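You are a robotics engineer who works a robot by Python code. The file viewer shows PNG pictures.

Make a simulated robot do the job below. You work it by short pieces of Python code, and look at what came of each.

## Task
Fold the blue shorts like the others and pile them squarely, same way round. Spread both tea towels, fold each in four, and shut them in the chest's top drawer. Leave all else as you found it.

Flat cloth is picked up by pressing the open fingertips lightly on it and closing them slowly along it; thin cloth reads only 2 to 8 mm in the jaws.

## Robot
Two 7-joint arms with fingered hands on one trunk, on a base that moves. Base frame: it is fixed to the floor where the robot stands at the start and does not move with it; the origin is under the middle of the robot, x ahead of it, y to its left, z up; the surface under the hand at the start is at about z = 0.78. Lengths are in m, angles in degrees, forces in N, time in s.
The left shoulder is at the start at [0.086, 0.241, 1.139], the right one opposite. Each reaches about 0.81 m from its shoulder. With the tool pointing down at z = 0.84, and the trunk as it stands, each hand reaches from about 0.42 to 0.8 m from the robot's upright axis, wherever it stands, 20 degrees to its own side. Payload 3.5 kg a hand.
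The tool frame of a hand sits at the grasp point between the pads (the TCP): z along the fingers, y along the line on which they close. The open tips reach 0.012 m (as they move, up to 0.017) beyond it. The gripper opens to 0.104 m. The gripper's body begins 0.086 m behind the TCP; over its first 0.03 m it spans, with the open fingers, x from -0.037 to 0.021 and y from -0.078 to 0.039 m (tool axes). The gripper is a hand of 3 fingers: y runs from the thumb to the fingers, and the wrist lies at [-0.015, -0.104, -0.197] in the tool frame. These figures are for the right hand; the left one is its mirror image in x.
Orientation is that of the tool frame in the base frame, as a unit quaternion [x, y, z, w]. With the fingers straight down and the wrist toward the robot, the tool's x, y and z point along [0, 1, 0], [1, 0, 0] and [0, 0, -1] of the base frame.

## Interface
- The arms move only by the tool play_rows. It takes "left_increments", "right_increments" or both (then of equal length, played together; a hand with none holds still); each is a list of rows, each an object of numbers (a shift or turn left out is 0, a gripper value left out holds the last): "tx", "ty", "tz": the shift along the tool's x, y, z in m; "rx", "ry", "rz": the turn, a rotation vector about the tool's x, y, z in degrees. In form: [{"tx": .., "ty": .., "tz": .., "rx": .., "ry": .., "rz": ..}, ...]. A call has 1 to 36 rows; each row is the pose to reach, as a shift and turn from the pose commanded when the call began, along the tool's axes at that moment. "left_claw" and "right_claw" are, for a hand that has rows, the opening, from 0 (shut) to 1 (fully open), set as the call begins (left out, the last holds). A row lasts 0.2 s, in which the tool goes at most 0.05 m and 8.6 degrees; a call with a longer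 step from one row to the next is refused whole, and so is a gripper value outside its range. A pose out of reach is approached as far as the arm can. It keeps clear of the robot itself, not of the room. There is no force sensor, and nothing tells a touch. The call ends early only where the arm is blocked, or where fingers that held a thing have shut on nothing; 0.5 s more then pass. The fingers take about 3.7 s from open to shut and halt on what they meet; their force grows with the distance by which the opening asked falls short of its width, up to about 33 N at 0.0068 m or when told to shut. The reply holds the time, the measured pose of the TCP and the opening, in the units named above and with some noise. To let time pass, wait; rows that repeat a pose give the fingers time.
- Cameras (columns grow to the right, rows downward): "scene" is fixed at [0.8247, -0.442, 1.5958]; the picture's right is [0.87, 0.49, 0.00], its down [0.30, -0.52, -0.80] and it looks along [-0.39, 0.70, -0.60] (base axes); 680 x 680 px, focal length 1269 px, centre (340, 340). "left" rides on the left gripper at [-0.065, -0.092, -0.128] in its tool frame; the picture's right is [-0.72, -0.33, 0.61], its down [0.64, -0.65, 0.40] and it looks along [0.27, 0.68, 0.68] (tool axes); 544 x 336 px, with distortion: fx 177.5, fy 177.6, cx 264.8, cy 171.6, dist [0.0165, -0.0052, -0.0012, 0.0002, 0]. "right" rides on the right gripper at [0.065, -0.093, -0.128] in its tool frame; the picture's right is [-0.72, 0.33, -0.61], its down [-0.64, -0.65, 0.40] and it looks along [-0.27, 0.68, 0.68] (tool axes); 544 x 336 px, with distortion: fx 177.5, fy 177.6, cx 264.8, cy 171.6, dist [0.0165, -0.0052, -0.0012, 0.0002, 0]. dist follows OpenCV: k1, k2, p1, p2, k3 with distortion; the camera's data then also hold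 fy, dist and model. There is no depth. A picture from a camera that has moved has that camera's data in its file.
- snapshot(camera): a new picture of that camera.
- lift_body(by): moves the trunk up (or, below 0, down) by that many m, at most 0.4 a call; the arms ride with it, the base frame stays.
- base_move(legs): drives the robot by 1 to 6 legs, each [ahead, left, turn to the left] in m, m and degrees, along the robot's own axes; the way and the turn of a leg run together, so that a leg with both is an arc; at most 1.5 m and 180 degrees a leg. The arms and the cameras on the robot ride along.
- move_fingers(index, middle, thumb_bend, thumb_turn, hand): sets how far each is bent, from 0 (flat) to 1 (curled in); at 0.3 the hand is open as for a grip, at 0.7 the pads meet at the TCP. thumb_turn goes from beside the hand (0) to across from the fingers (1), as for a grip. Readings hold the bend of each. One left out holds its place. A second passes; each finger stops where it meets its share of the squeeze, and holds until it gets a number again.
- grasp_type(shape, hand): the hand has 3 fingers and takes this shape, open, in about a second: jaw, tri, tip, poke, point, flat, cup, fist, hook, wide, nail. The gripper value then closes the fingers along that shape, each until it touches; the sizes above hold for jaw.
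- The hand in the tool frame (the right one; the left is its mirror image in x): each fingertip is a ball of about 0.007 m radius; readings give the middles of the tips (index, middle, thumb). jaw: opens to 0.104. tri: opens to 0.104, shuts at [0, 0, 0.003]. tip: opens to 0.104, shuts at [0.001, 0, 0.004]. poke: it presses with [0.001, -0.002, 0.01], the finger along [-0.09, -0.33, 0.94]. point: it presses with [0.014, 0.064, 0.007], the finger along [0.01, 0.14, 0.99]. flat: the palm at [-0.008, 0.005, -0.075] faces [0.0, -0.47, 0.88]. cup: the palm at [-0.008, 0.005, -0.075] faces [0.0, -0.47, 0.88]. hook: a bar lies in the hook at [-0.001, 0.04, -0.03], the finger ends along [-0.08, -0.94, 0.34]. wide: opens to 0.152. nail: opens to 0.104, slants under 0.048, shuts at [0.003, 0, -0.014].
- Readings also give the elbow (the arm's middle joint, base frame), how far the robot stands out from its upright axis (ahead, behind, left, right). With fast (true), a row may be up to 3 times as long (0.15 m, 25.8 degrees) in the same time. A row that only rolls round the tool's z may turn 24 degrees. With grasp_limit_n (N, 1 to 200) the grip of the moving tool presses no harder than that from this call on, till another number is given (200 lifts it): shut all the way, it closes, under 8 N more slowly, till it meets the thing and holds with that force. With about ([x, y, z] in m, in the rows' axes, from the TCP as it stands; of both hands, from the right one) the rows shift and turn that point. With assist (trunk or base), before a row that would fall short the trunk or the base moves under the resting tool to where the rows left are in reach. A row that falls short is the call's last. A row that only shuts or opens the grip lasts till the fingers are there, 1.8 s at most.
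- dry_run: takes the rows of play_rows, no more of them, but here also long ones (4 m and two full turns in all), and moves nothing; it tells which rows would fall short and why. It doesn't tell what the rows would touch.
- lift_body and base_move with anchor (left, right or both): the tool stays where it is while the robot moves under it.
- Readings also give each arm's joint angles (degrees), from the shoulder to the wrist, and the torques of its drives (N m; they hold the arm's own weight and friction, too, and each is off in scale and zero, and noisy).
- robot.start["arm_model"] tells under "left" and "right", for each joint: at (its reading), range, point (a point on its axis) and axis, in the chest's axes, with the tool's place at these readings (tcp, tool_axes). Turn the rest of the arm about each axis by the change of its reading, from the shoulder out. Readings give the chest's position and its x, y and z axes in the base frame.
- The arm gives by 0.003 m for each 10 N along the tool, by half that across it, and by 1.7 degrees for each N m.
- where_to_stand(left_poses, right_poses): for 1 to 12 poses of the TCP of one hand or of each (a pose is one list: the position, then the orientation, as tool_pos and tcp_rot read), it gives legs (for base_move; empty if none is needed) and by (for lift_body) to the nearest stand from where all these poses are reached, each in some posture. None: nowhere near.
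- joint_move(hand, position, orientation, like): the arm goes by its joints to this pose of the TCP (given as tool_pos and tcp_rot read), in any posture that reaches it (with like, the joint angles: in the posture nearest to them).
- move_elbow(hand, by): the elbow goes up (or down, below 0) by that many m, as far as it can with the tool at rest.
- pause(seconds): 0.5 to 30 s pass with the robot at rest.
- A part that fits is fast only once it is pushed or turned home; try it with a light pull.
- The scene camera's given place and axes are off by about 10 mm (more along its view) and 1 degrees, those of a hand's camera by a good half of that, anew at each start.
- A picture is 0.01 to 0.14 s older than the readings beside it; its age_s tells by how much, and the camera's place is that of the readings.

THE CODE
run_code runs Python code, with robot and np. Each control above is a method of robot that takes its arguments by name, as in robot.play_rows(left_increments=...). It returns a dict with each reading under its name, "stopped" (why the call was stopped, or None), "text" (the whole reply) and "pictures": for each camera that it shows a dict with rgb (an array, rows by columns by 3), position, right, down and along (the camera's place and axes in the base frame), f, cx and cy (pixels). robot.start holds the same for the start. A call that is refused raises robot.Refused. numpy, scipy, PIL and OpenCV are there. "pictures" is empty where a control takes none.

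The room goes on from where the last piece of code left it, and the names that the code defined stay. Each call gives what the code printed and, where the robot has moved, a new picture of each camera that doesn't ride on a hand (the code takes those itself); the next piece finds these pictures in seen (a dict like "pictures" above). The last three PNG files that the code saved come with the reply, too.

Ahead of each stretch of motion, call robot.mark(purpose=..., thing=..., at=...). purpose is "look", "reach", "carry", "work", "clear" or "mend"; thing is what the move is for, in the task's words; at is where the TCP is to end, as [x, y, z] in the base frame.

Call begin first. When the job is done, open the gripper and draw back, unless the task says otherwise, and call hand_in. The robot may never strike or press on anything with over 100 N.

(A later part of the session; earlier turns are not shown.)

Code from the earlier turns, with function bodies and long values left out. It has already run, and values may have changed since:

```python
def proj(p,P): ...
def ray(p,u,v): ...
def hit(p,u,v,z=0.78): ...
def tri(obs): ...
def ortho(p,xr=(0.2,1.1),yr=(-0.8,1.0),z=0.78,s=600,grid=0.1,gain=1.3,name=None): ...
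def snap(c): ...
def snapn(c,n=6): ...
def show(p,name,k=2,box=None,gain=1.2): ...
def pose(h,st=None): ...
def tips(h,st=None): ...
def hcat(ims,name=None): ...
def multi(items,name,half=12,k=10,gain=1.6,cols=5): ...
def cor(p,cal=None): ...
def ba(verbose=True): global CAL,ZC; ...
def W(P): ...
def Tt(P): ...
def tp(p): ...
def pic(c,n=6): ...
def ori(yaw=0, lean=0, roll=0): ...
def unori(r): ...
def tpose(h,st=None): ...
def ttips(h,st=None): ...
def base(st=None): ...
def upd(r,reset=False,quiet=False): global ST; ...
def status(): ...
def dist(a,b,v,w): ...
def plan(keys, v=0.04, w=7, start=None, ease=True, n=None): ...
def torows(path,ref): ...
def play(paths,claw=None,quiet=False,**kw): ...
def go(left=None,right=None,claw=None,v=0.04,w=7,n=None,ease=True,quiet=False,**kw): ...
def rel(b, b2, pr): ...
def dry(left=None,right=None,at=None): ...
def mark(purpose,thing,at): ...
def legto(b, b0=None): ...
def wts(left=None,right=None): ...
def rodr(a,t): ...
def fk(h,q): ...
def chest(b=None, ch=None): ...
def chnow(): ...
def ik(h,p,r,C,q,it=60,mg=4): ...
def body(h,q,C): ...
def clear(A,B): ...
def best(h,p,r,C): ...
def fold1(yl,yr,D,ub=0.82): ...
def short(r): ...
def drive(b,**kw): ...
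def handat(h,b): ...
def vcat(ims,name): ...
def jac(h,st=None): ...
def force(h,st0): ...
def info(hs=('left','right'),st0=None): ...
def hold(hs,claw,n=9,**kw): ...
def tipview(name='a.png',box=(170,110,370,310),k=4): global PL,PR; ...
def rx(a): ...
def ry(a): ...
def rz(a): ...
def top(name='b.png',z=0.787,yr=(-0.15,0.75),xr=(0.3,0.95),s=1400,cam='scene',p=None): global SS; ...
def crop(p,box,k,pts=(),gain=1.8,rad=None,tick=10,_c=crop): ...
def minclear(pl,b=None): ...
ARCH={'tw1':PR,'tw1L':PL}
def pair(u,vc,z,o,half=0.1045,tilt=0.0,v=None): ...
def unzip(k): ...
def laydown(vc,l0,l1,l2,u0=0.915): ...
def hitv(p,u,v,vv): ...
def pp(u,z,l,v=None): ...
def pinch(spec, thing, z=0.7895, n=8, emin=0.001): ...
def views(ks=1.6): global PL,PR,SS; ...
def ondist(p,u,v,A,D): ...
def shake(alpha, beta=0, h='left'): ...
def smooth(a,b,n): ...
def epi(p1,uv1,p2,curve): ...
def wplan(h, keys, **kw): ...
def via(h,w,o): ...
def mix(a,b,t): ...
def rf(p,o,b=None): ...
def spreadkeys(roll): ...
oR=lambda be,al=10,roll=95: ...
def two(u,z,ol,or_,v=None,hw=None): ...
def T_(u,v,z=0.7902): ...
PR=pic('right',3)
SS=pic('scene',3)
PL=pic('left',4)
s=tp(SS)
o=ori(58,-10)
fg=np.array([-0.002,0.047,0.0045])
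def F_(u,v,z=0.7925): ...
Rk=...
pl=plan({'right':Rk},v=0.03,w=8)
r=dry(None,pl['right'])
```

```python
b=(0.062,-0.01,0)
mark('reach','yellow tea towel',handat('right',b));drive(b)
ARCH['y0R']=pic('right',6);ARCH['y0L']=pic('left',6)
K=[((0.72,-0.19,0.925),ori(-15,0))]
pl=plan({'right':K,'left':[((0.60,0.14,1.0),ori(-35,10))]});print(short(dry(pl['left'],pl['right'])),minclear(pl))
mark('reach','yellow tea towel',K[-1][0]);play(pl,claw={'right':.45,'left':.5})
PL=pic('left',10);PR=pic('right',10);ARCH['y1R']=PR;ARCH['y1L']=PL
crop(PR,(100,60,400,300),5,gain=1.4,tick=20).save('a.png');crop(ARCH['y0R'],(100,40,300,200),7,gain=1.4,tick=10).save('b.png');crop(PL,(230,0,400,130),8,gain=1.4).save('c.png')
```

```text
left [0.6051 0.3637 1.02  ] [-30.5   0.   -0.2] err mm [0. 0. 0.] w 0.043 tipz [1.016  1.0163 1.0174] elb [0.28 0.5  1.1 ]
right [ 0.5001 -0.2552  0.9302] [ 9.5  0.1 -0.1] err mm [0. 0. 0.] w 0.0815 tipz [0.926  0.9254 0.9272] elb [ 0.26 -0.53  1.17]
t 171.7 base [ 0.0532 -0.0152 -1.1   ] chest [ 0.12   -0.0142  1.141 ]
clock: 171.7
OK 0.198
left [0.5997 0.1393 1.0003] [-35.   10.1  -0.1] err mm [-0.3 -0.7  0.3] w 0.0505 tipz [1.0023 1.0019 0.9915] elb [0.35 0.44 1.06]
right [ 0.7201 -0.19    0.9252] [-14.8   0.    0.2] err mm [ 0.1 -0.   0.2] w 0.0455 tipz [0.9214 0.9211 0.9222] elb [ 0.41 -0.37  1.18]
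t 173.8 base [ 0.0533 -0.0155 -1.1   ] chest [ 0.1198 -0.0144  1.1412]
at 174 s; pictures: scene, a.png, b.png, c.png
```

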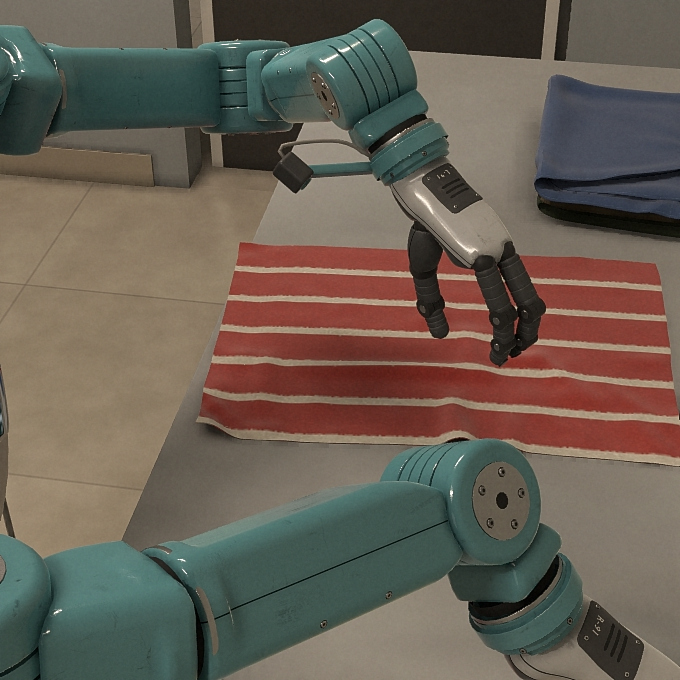

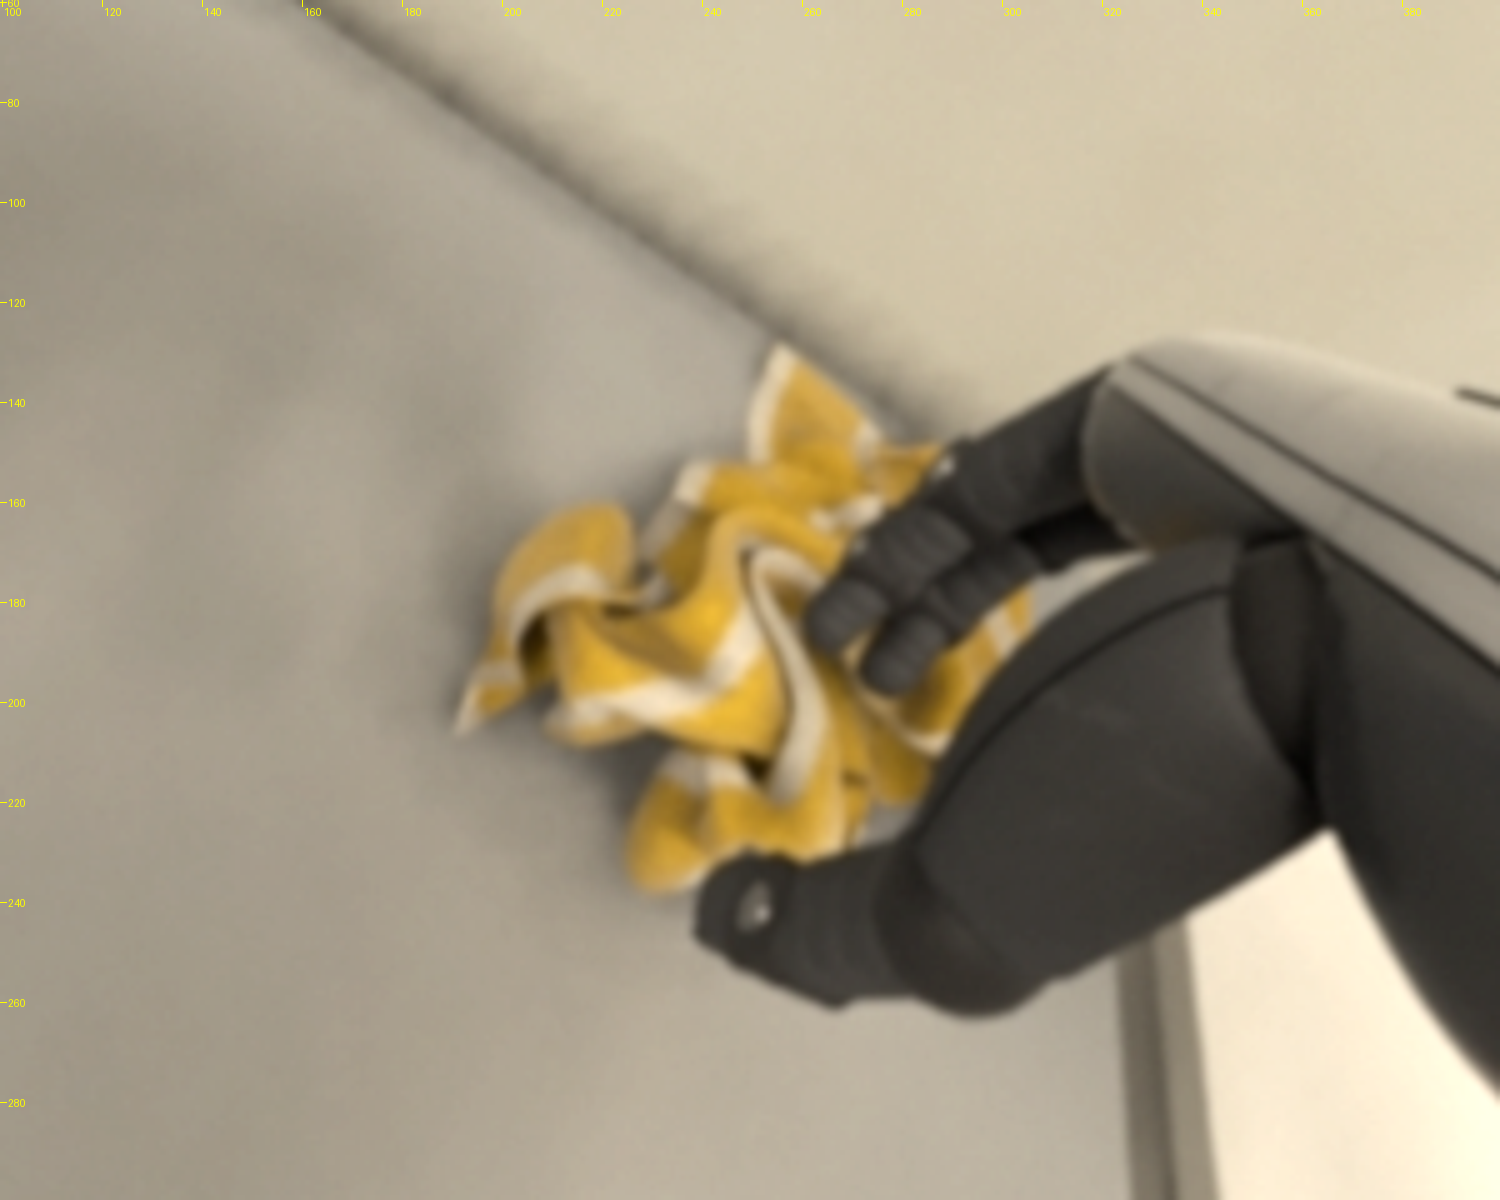

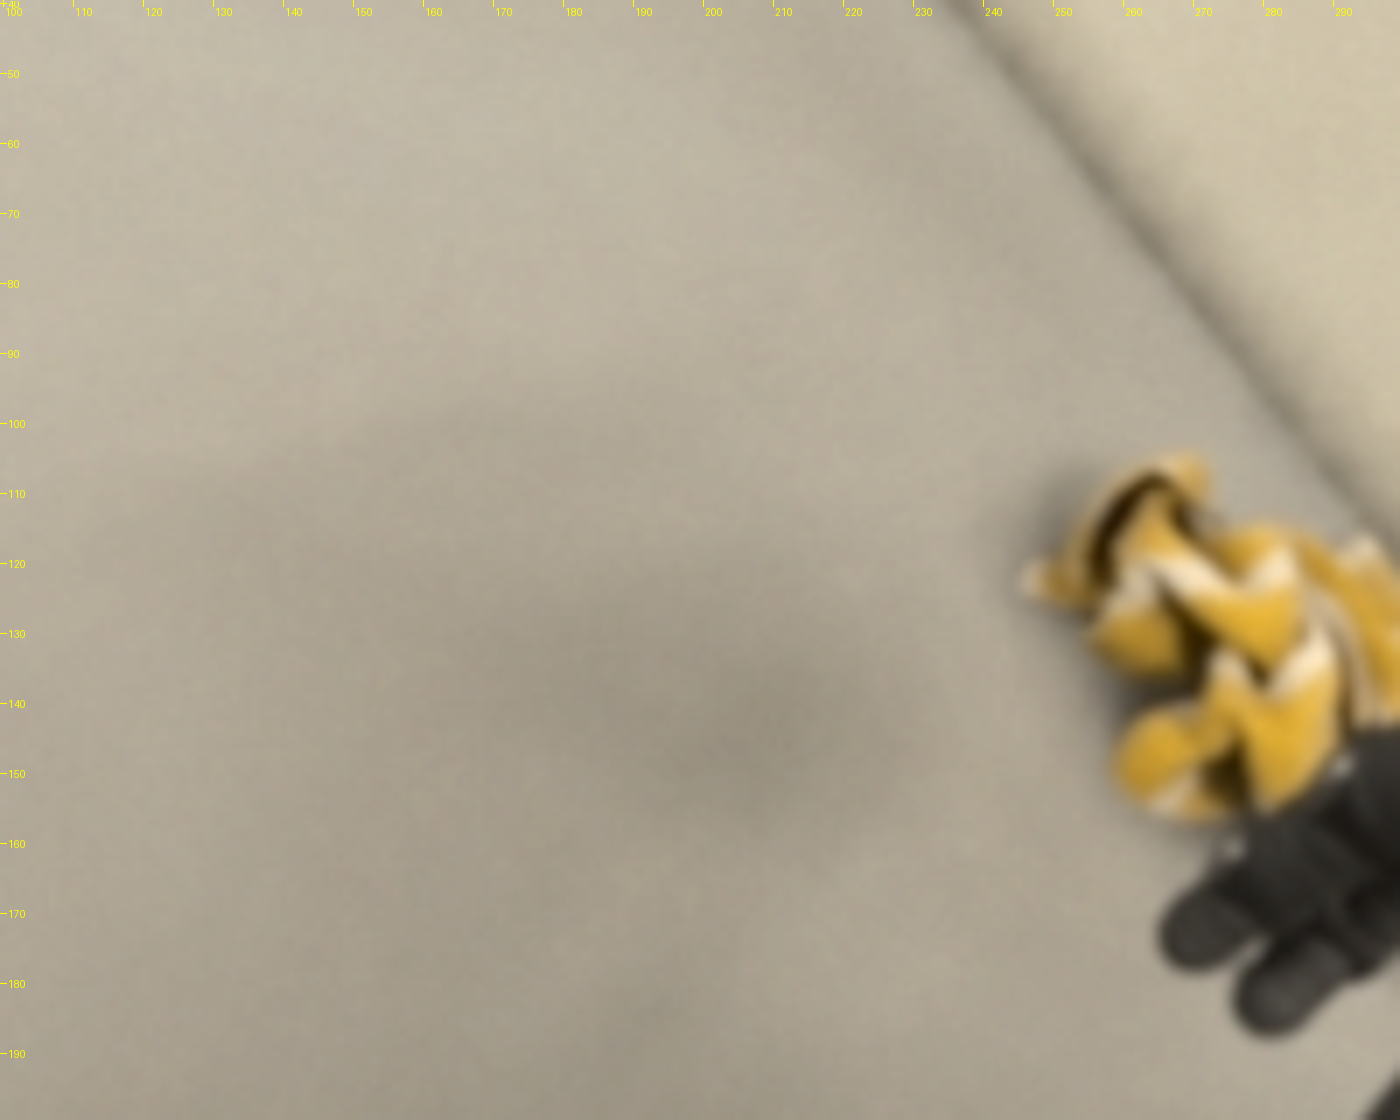

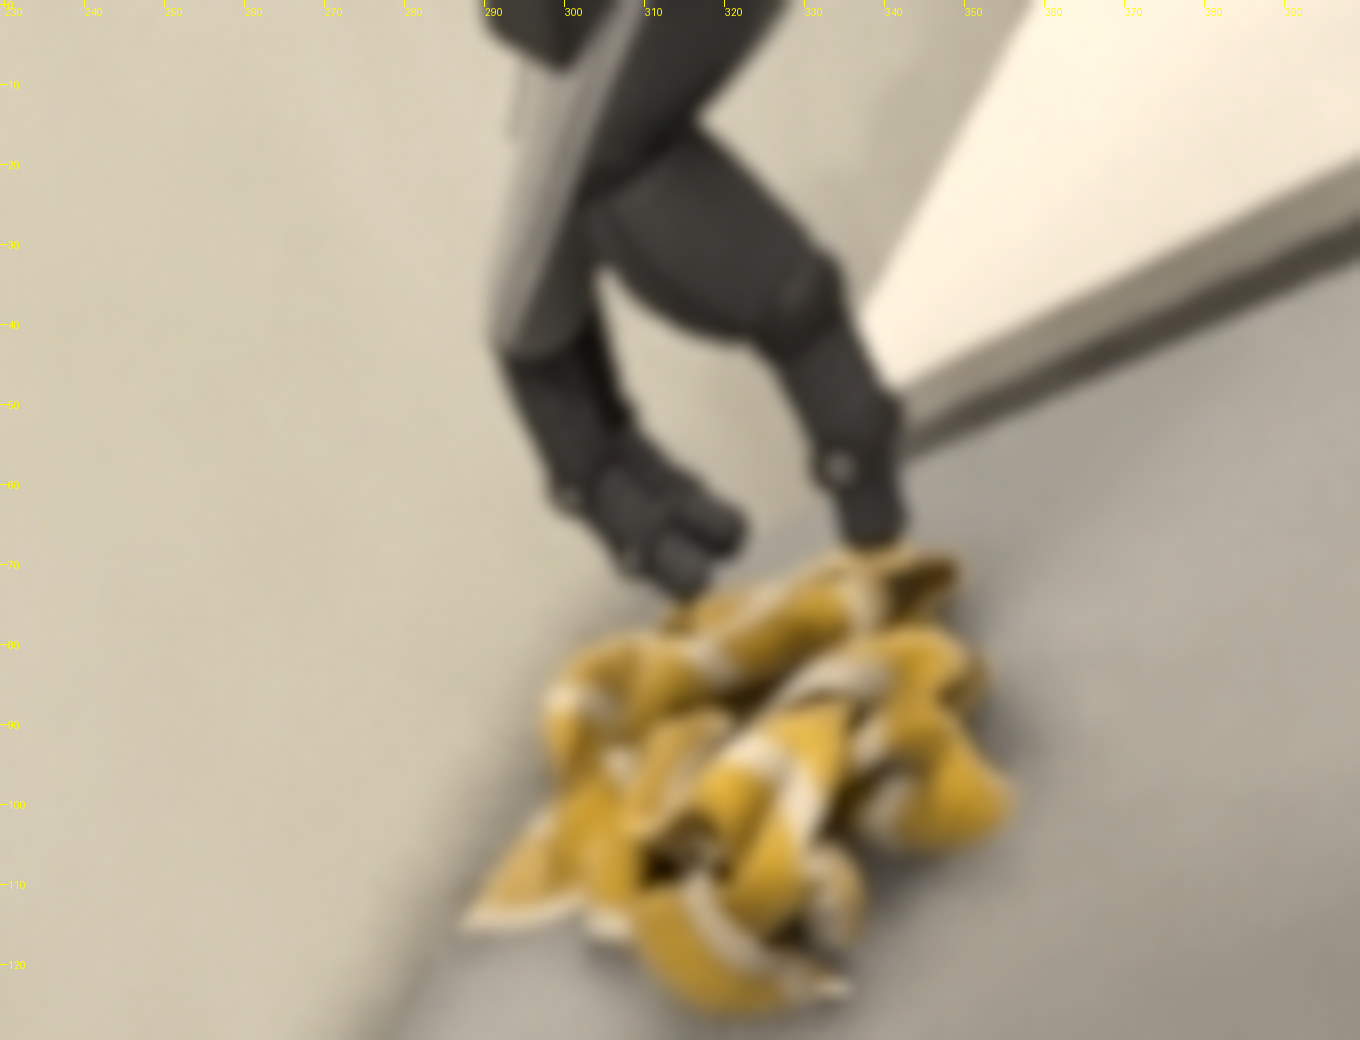

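```python
l,r,r0=tp(PL),tp(PR),tp(ARCH['y0R'])
print('N',tri([(r,191,206),(l,335.5,123),(r0,246,122.5)]))
print('F',tri([(r,255.5,128.5),(l,287,115.5)]))
print('arch top',tri([(r,215,174),(l,317,112)]))
print('stripe bend',tri([(r,199,194),(l,329,123)]))
hcat([crop(PR,(180,150,250,220),12,gain=1.6,tick=5),crop(PL,(300,95,350,135),14,gain=1.7,tick=5)],'a.png')
hcat([top(None,z=.80,yr=(-0.35,-0.08),xr=(0.68,1.0),p=p,s=2400) for p in (PR,PL)],'b.png')
```

```text
N (array([ 0.7507, -0.1553,  0.7868]), [array([ 0.3, -0.6]), array([ 0.3, -0.2]), array([-0.3, -0.1])])
F (array([ 0.9921, -0.2314,  0.782 ]), [array([ 0. , -0.2]), array([0.1, 0. ])])
arch top (array([ 0.7892, -0.1618,  0.8302]), [array([0. , 0.7]), array([-0.4,  0.1])])
stripe bend (array([ 0.7732, -0.1597,  0.7854]), [array([-0.1, -0.4]), array([ 0.2, -0.1])])
at 174 s; pictures: a.png, b.png
```

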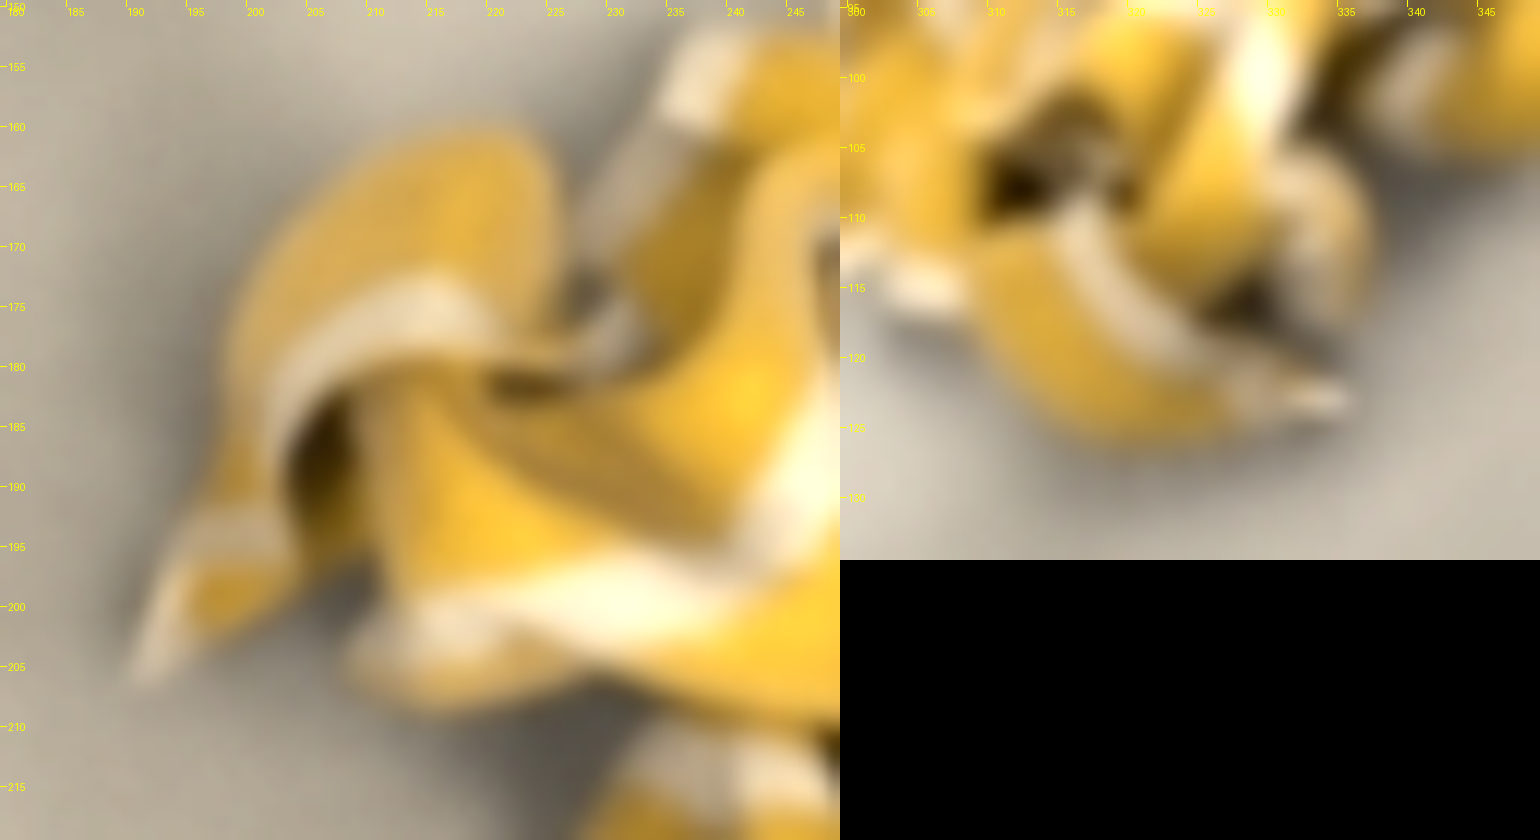

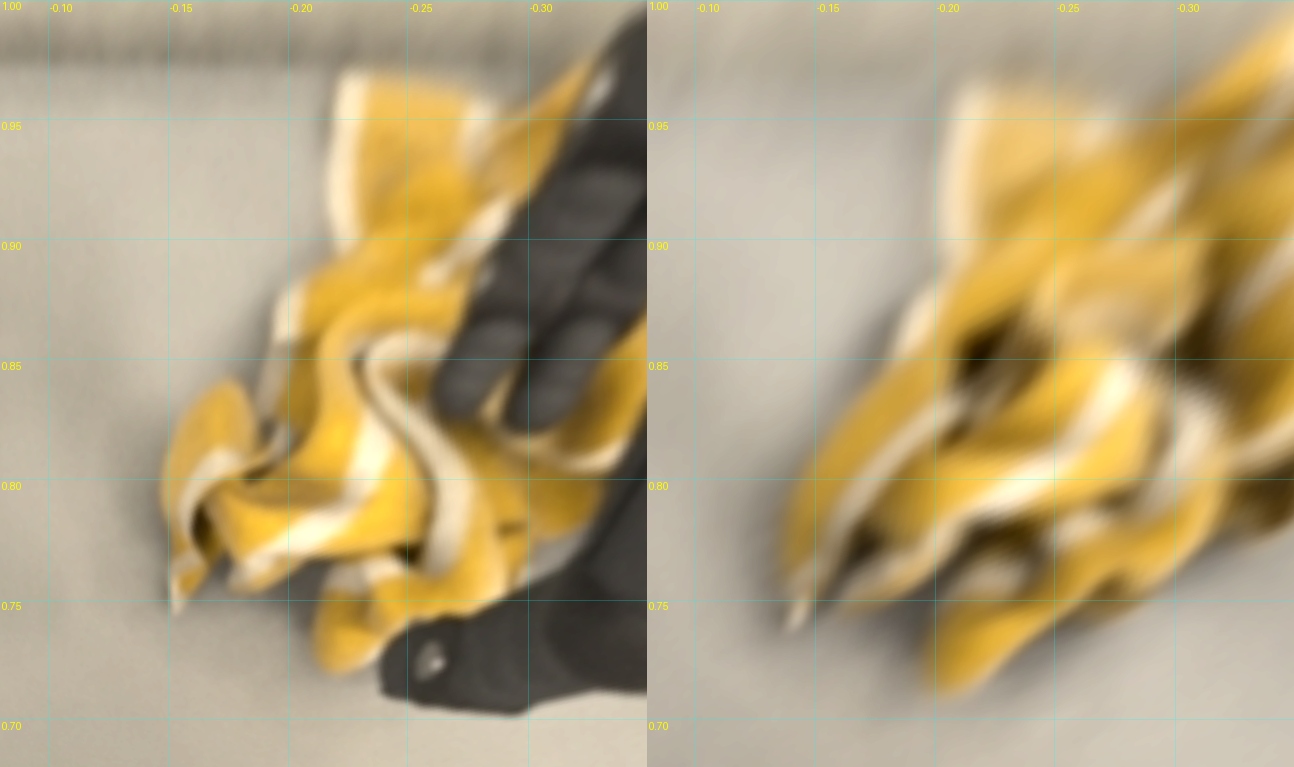

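```python
o=ori(5,-9);fg=np.array([-0.002,0.030,0.004])
Rk=[(F_(0.762,-0.161,0.835),o),(F_(0.765,-0.160,0.80),o,.02),(F_(0.766,-0.160,0.7858),o,.007)]
pl=plan({'right':Rk},v=0.03);n=len(pl['right'])
pl['left']=plan({'left':[((0.55,0.42,1.0),ori(-25,5))]},n=n)['left']
dr=[(F_(0.60,-0.02,0.7858),ori(12,-9)),(F_(0.45,0.14,0.7858),ori(20,-9))]
print(n,short(dry(pl['left']+[pl['left'][-1]]*2,pl['right']+dr)))
mark('reach','yellow tea towel',Rk[-1][0]);play(pl,quiet=True);info(['right'])
PR=pic('right',3);crop(PR,(190,120,350,260),7,gain=1.5).save('a.png')
```

```text
9 OK
  right cmdz 0.7944 err [0.6 0.3 2.4] w 0.0457 tips [[28.8, 3.8], [30.0, 3.0], [-31.8, 2.7]] low [0.7817 0.7822 0.792 ] F
at 176 s; pictures: scene, a.png
```

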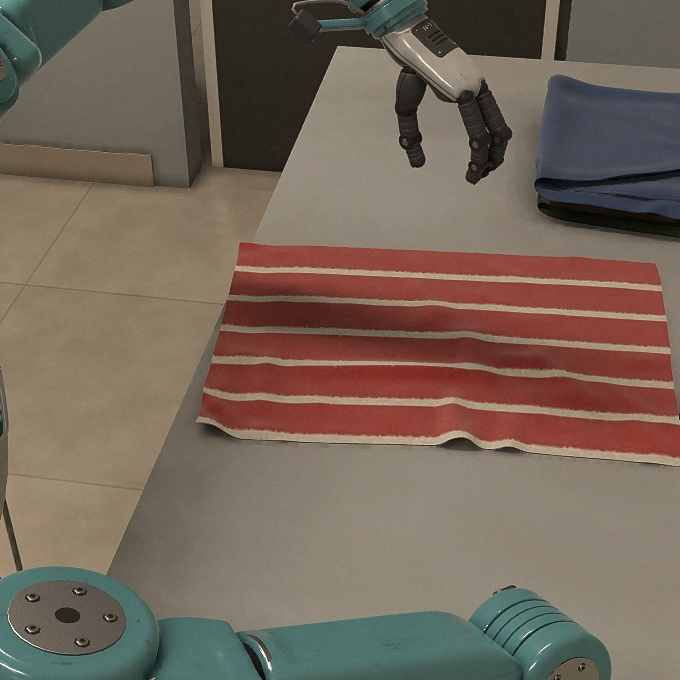

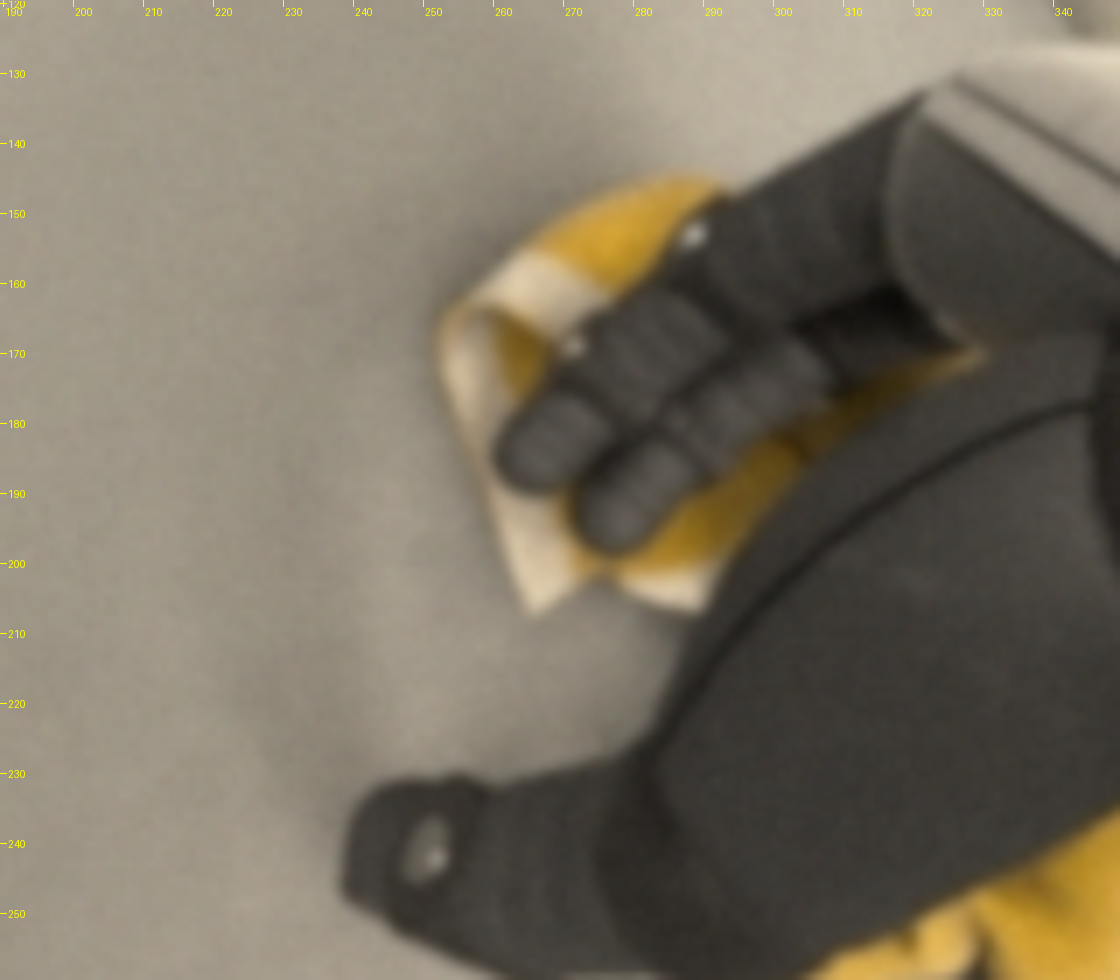

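```python
dr=[(F_(0.61,-0.025,0.786),ori(12,-9)),(F_(0.46,0.135,0.786),ori(20,-9))]
mark('work','yellow tea towel',dr[-1][0]);play(plan({'right':dr},v=0.028),quiet=True);info(['right'])
PR=pic('right',2);PL=pic('left',2);vcat([crop(p,(0,0,544,336),2,gain=1.3,tick=20) for p in (PL,PR)],'a.png')
hcat([top(None,z=.785,yr=(-0.45,0.25),xr=(0.3,1.02),p=p,s=1000) for p in (PL,PR)],'b.png')
```

```text
right cmdz 0.7946 err [ 0.9 -0.3  2.9] w 0.0465 tips [[29.4, 3.7], [31.3, 3.7], [-31.8, 2.7]] low [0.7824 0.7822 0.7926] F
at 180 s; pictures: scene, a.png, b.png
```

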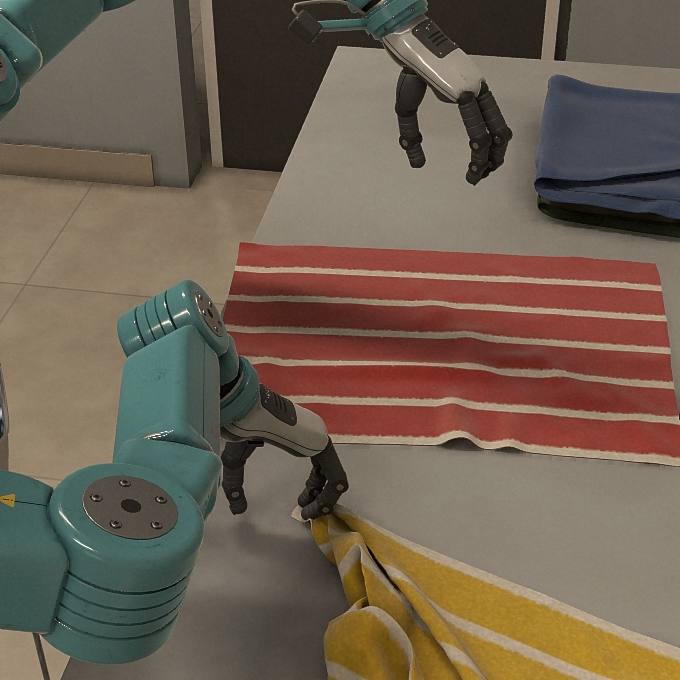

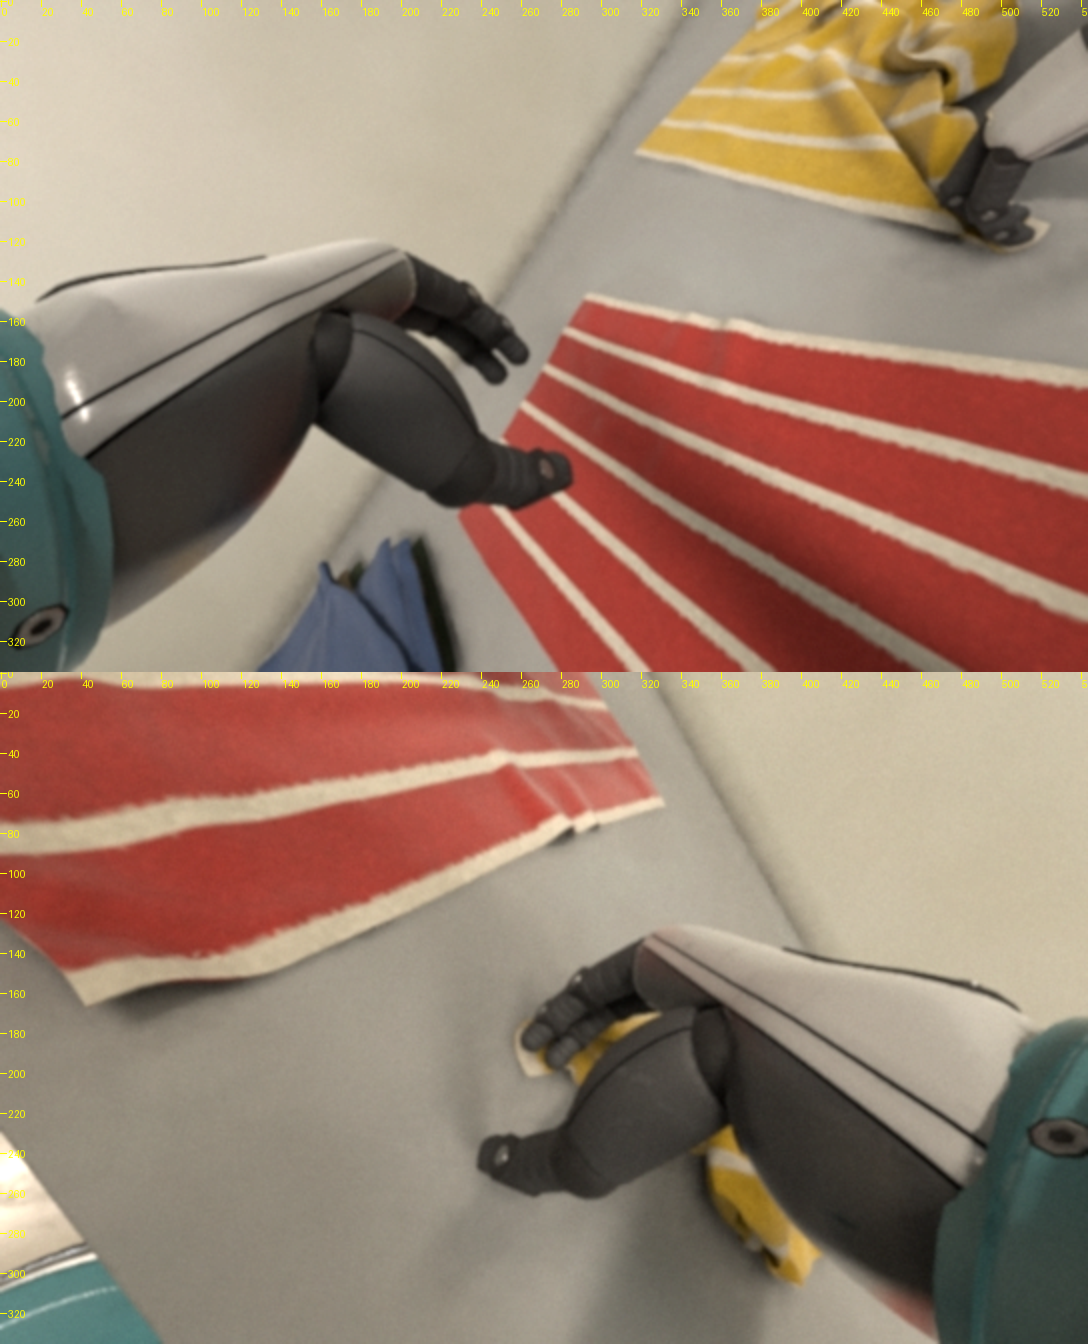

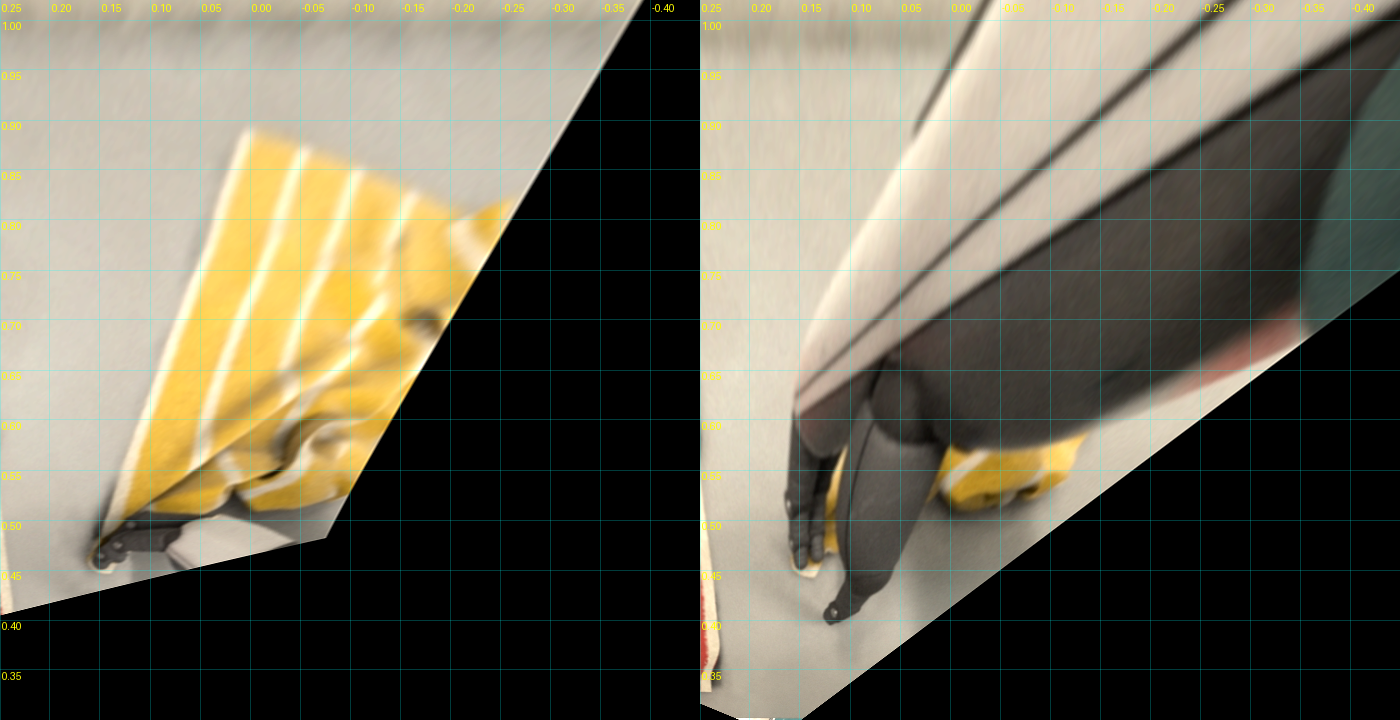

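```python
dr=[(F_(0.372,0.14,0.786),ori(22,-9),.025),(F_(0.372,0.138,0.82),ori(22,-9),.015),((0.50,-0.10,0.97),ori(-5,-5),.04)]
pl=plan({'right':dr},v=0.028);r=dry(None,pl['right']);print(short(r))
if short(r)=='OK':
    mark('work','yellow tea towel',dr[0][0]);play(pl)
    PR=pic('right',4);PL=pic('left',4);SS=pic('scene',2);vcat([crop(p,(0,0,544,336),2,gain=1.3,tick=20) for p in (PL,PR)],'a.png')
    hcat([top(None,z=.785,yr=(-0.45,0.25),xr=(0.3,1.02),p=p,s=1000) for p in (PL,PR)],'b.png')
```

```text
OK
left [0.5501 0.4199 1.0001] [-25.    5.2  -0. ] err mm [ 0.1 -0.1  0.1] w 0.0505 tipz [0.9992 0.9989 0.994 ] elb [0.17 0.53 1.15]
right [ 0.4997 -0.1005  0.9702] [-4.8 -5.   0. ] err mm [-0.3 -0.5  0.2] w 0.0465 tipz [0.964  0.9635 0.9703] elb [ 0.41 -0.39  1.16]
t 184.2 base [ 0.0533 -0.0155 -1.1   ] chest [ 0.1197 -0.0142  1.1421]
at 184 s; pictures: scene, a.png, b.png
```

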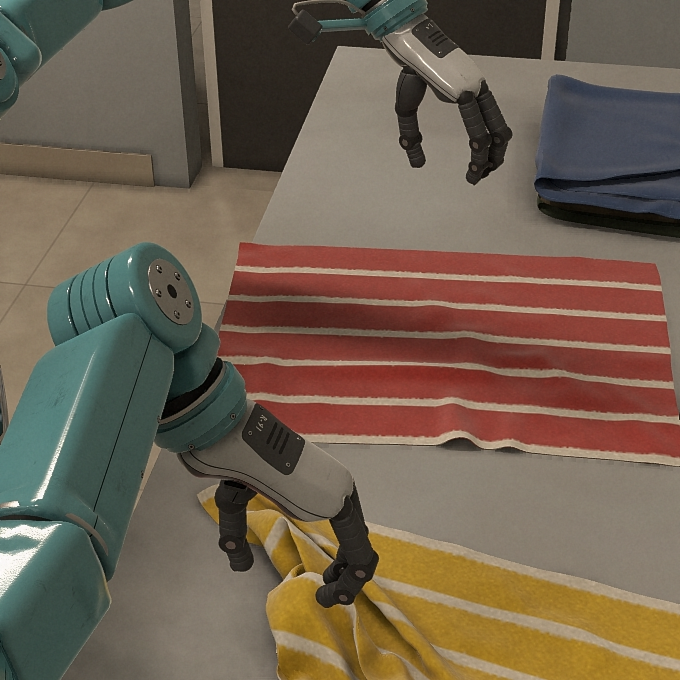

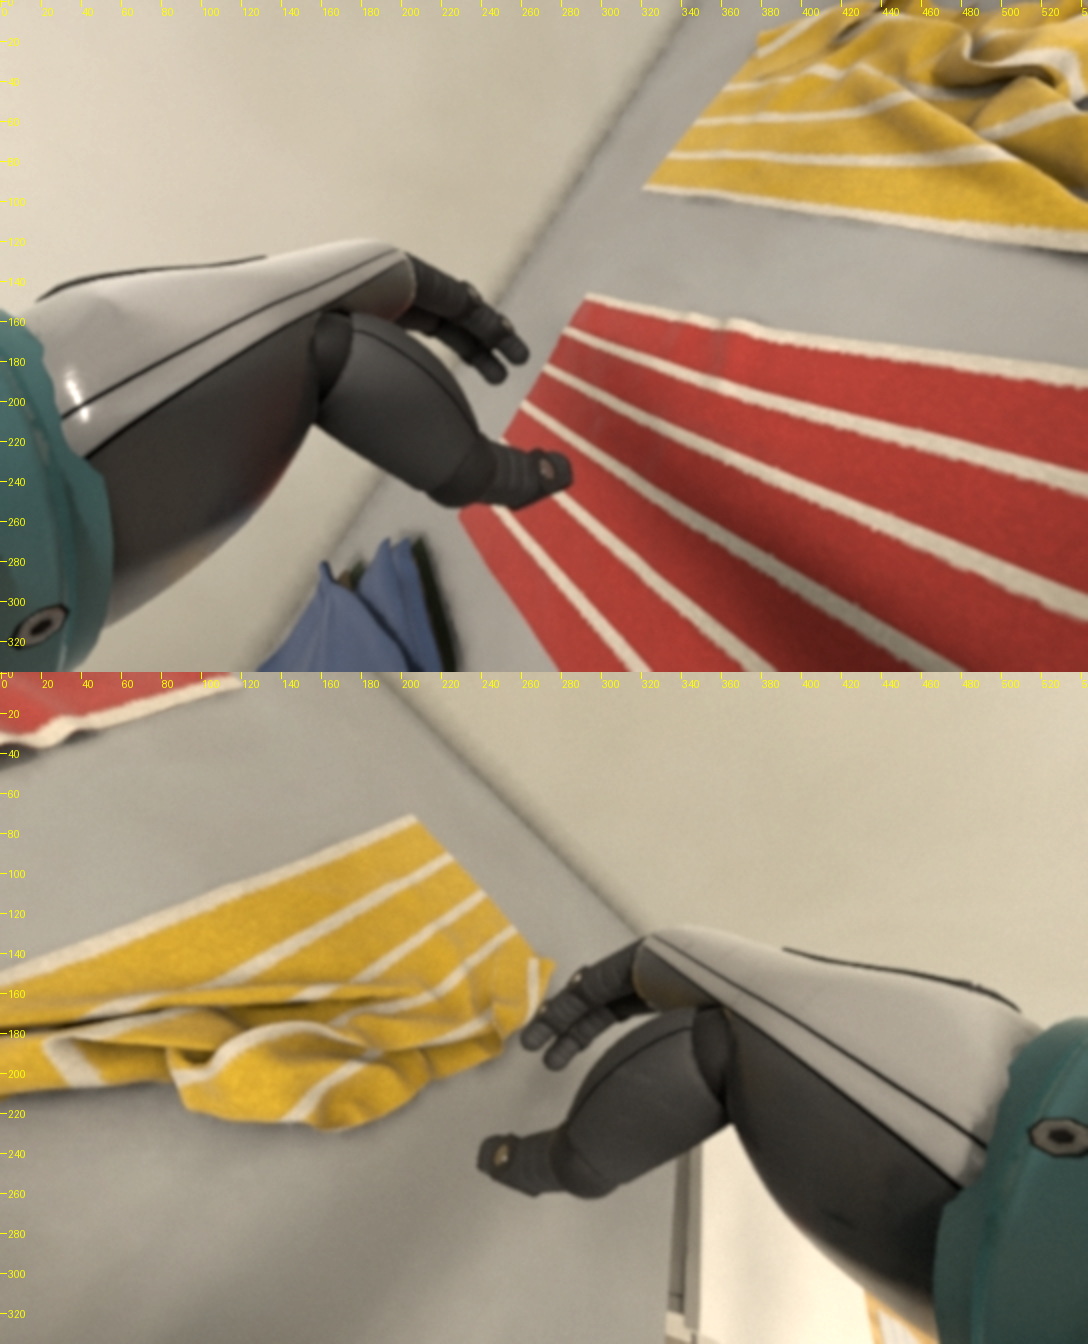

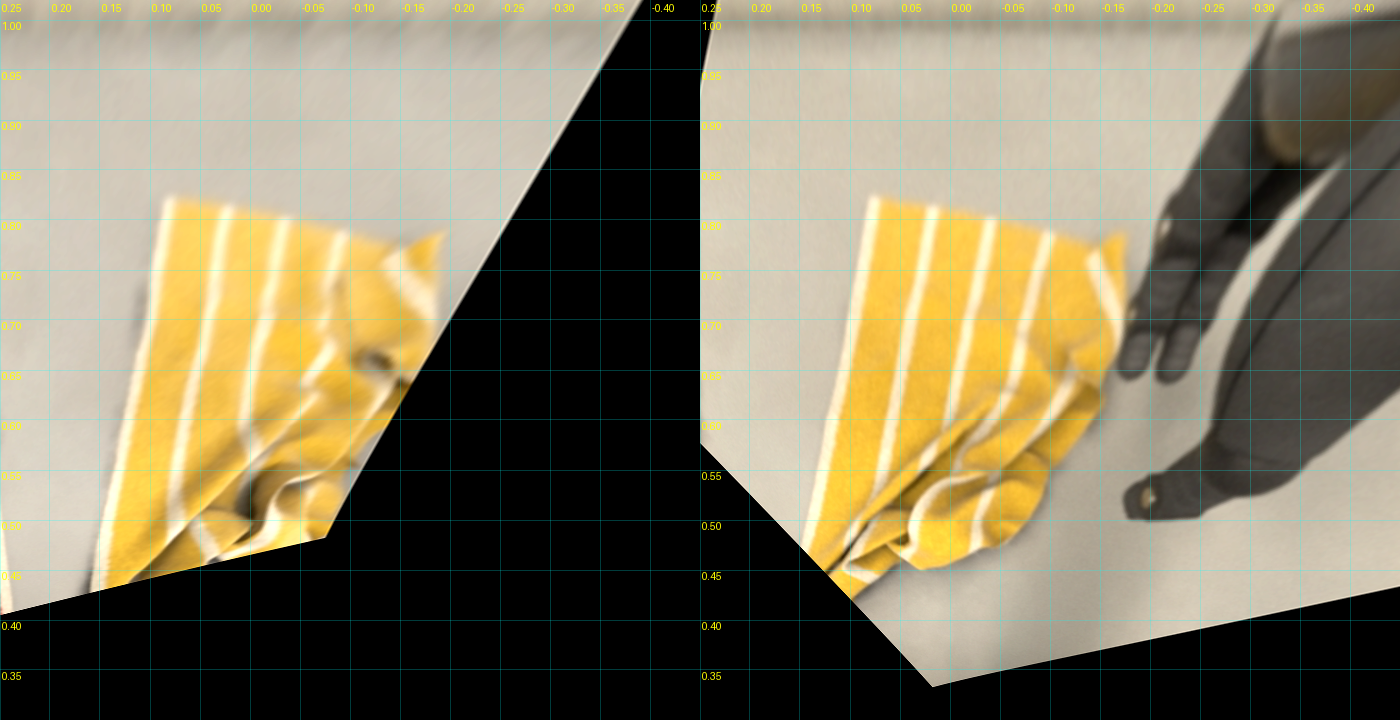

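```python
ARCH['y2R']=PR;ARCH['y2L']=PL
s=tp(SS)
for uv in ((235,100),(228,140),(213,163),(190,183)): print(uv,[hitv(s,*uv,v).round(3).tolist() for v in (0.66,0.81,0.96)])
print('C',tri([(tp(PR),277,144),(tp(PL),379,16)]),'F',tri([(tp(PR),206.5,71.5),(tp(PL),320.5,94)]))
hcat([crop(PR,(220,115,300,205),10,gain=1.5),crop(PL,(350,0,450,60),8,gain=1.6)],'a.png')
for b in ((0.053,-0.0155,-1.1),(0.07,-0.05,0),(0.075,-0.06,-3)):
    L=[((0.75,0.1,0.88),ori(-5)),((0.80,0.06,0.79),ori(-8)),((0.55,0.08,1.1),ori(0,0)),((0.36,0.10,1.28),ori(0,0)),((0.60,0.10,1.0),ori(0,10)),((0.82,0.10,0.80),ori(0,15))]
    Rr=[((0.72,-0.18,0.88),ori(-5)),((0.765,-0.175,0.80),ori(-8)),((0.55,-0.2,1.1),ori(0,0)),((0.36,-0.21,1.28),ori(0,0)),((0.60,-0.21,1.0),ori(0,10)),((0.82,-0.21,0.80),ori(0,15))]
    print(b,short(dry(L,Rr,at=b)))
```

```text
(235, 100) [[0.274, 0.66, 0.931], [0.233, 0.81, 0.856], [0.192, 0.96, 0.78]]
(228, 140) [[0.263, 0.66, 0.877], [0.22, 0.81, 0.796], [0.178, 0.96, 0.714]]
(213, 163) [[0.242, 0.66, 0.843], [0.197, 0.81, 0.758], [0.152, 0.96, 0.673]]
(190, 183) [[0.21, 0.66, 0.812], [0.162, 0.81, 0.724], [0.113, 0.96, 0.635]]
C (array([ 0.772 , -0.1645,  0.7999]), [array([-0.1,  0.1]), array([-0.1, -0.1])]) F (array([0.8295, 0.0789, 0.7797]), [array([-0.1,  0.1]), array([-0.1, -0.1])])
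(0.053, -0.0155, -1.1) l row 2 (row 2: the arm is stretched; short by 0.011 m and 0.0 degrees; another posture of the arm reaches the last pose; with assi
(0.07, -0.05, 0) OK
(0.075, -0.06, -3) OK
at 184 s; pictures: scene, a.png
```

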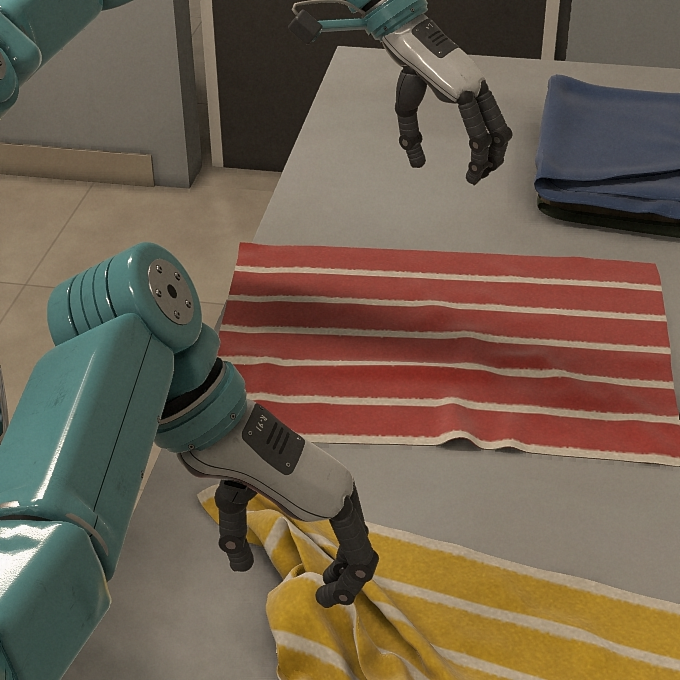

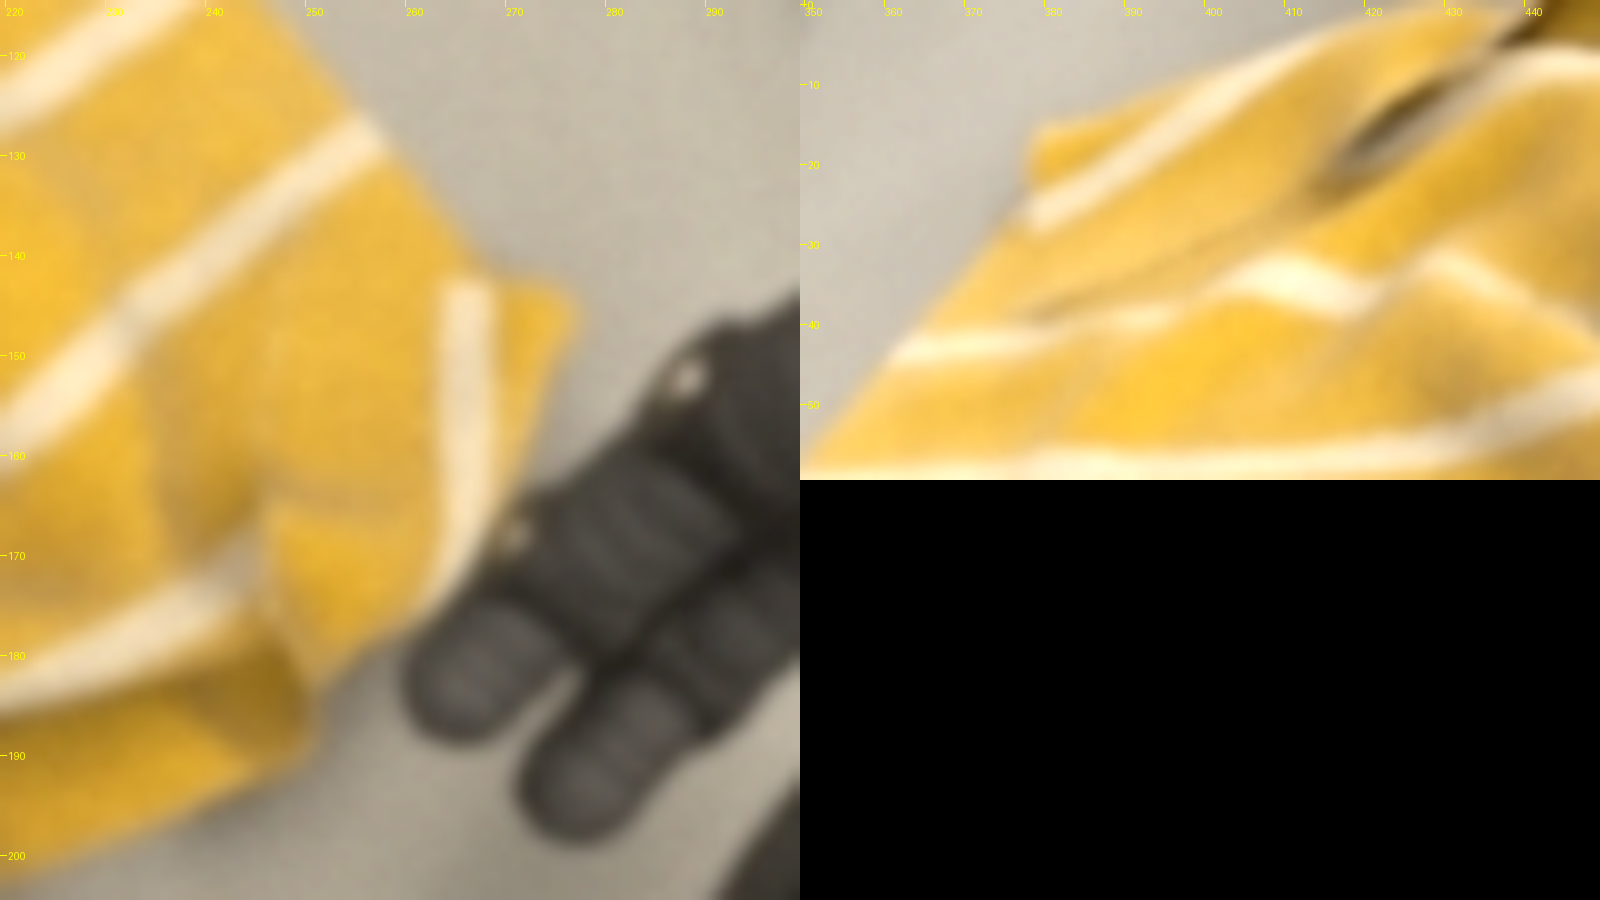

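```python
Nn=hit(tp(SS),196,495,.782);print(Nn)
crop(SS,(180,460,330,600),7,gain=1.8).save('a.png')
GF=np.array([0.806,0.062,0]);GN=np.array([0.385,0.13,0])
for b in ((0.072,0.31,-50),(0.072,0.27,-45),(0.072,0.22,-40)):
    L=[((0.78,0.10,0.88),ori(-54)),(GF+[0,0,.79],ori(-54)),((0.80,-0.05,0.98),ori(-54,25)),((0.79,-0.22,1.17),ori(-54,55)),((0.805,-0.07,0.96),ori(-54,25)),((0.815,0.09,0.80),ori(-54,3))]
    Rr=[((0.38,0.08,0.88),ori(10)),(GN+[0,0,.79],ori(36)),((0.38,0.02,0.98),ori(30)),((0.37,-0.16,1.17),ori(25)),((0.38,-0.01,0.96),ori(30)),((0.385,0.15,0.80),ori(36))]
    print(b,short(dry(L,Rr,at=b)))
```

```text
[0.3554 0.1466 0.782 ]
(0.072, 0.31, -50) r row 4, 5 (row 4: joint 3, 5 at its end (1 is at the shoulder); short by 0.171 m and 3.0 degrees; another posture of the arm reach
(0.072, 0.27, -45) r row 4, 5 (row 4: joint 7 at its end (1 is at the shoulder); short by 0.147 m and 3.0 degrees; another posture of the arm reaches 
(0.072, 0.22, -40) r row 1, 2, 3, 4, 6 (row 1: the arm would meet the robot's body; short by 0.035 m and 8.0 degrees; the last pose is in reach with t
at 184 s; pictures: scene, a.png
```

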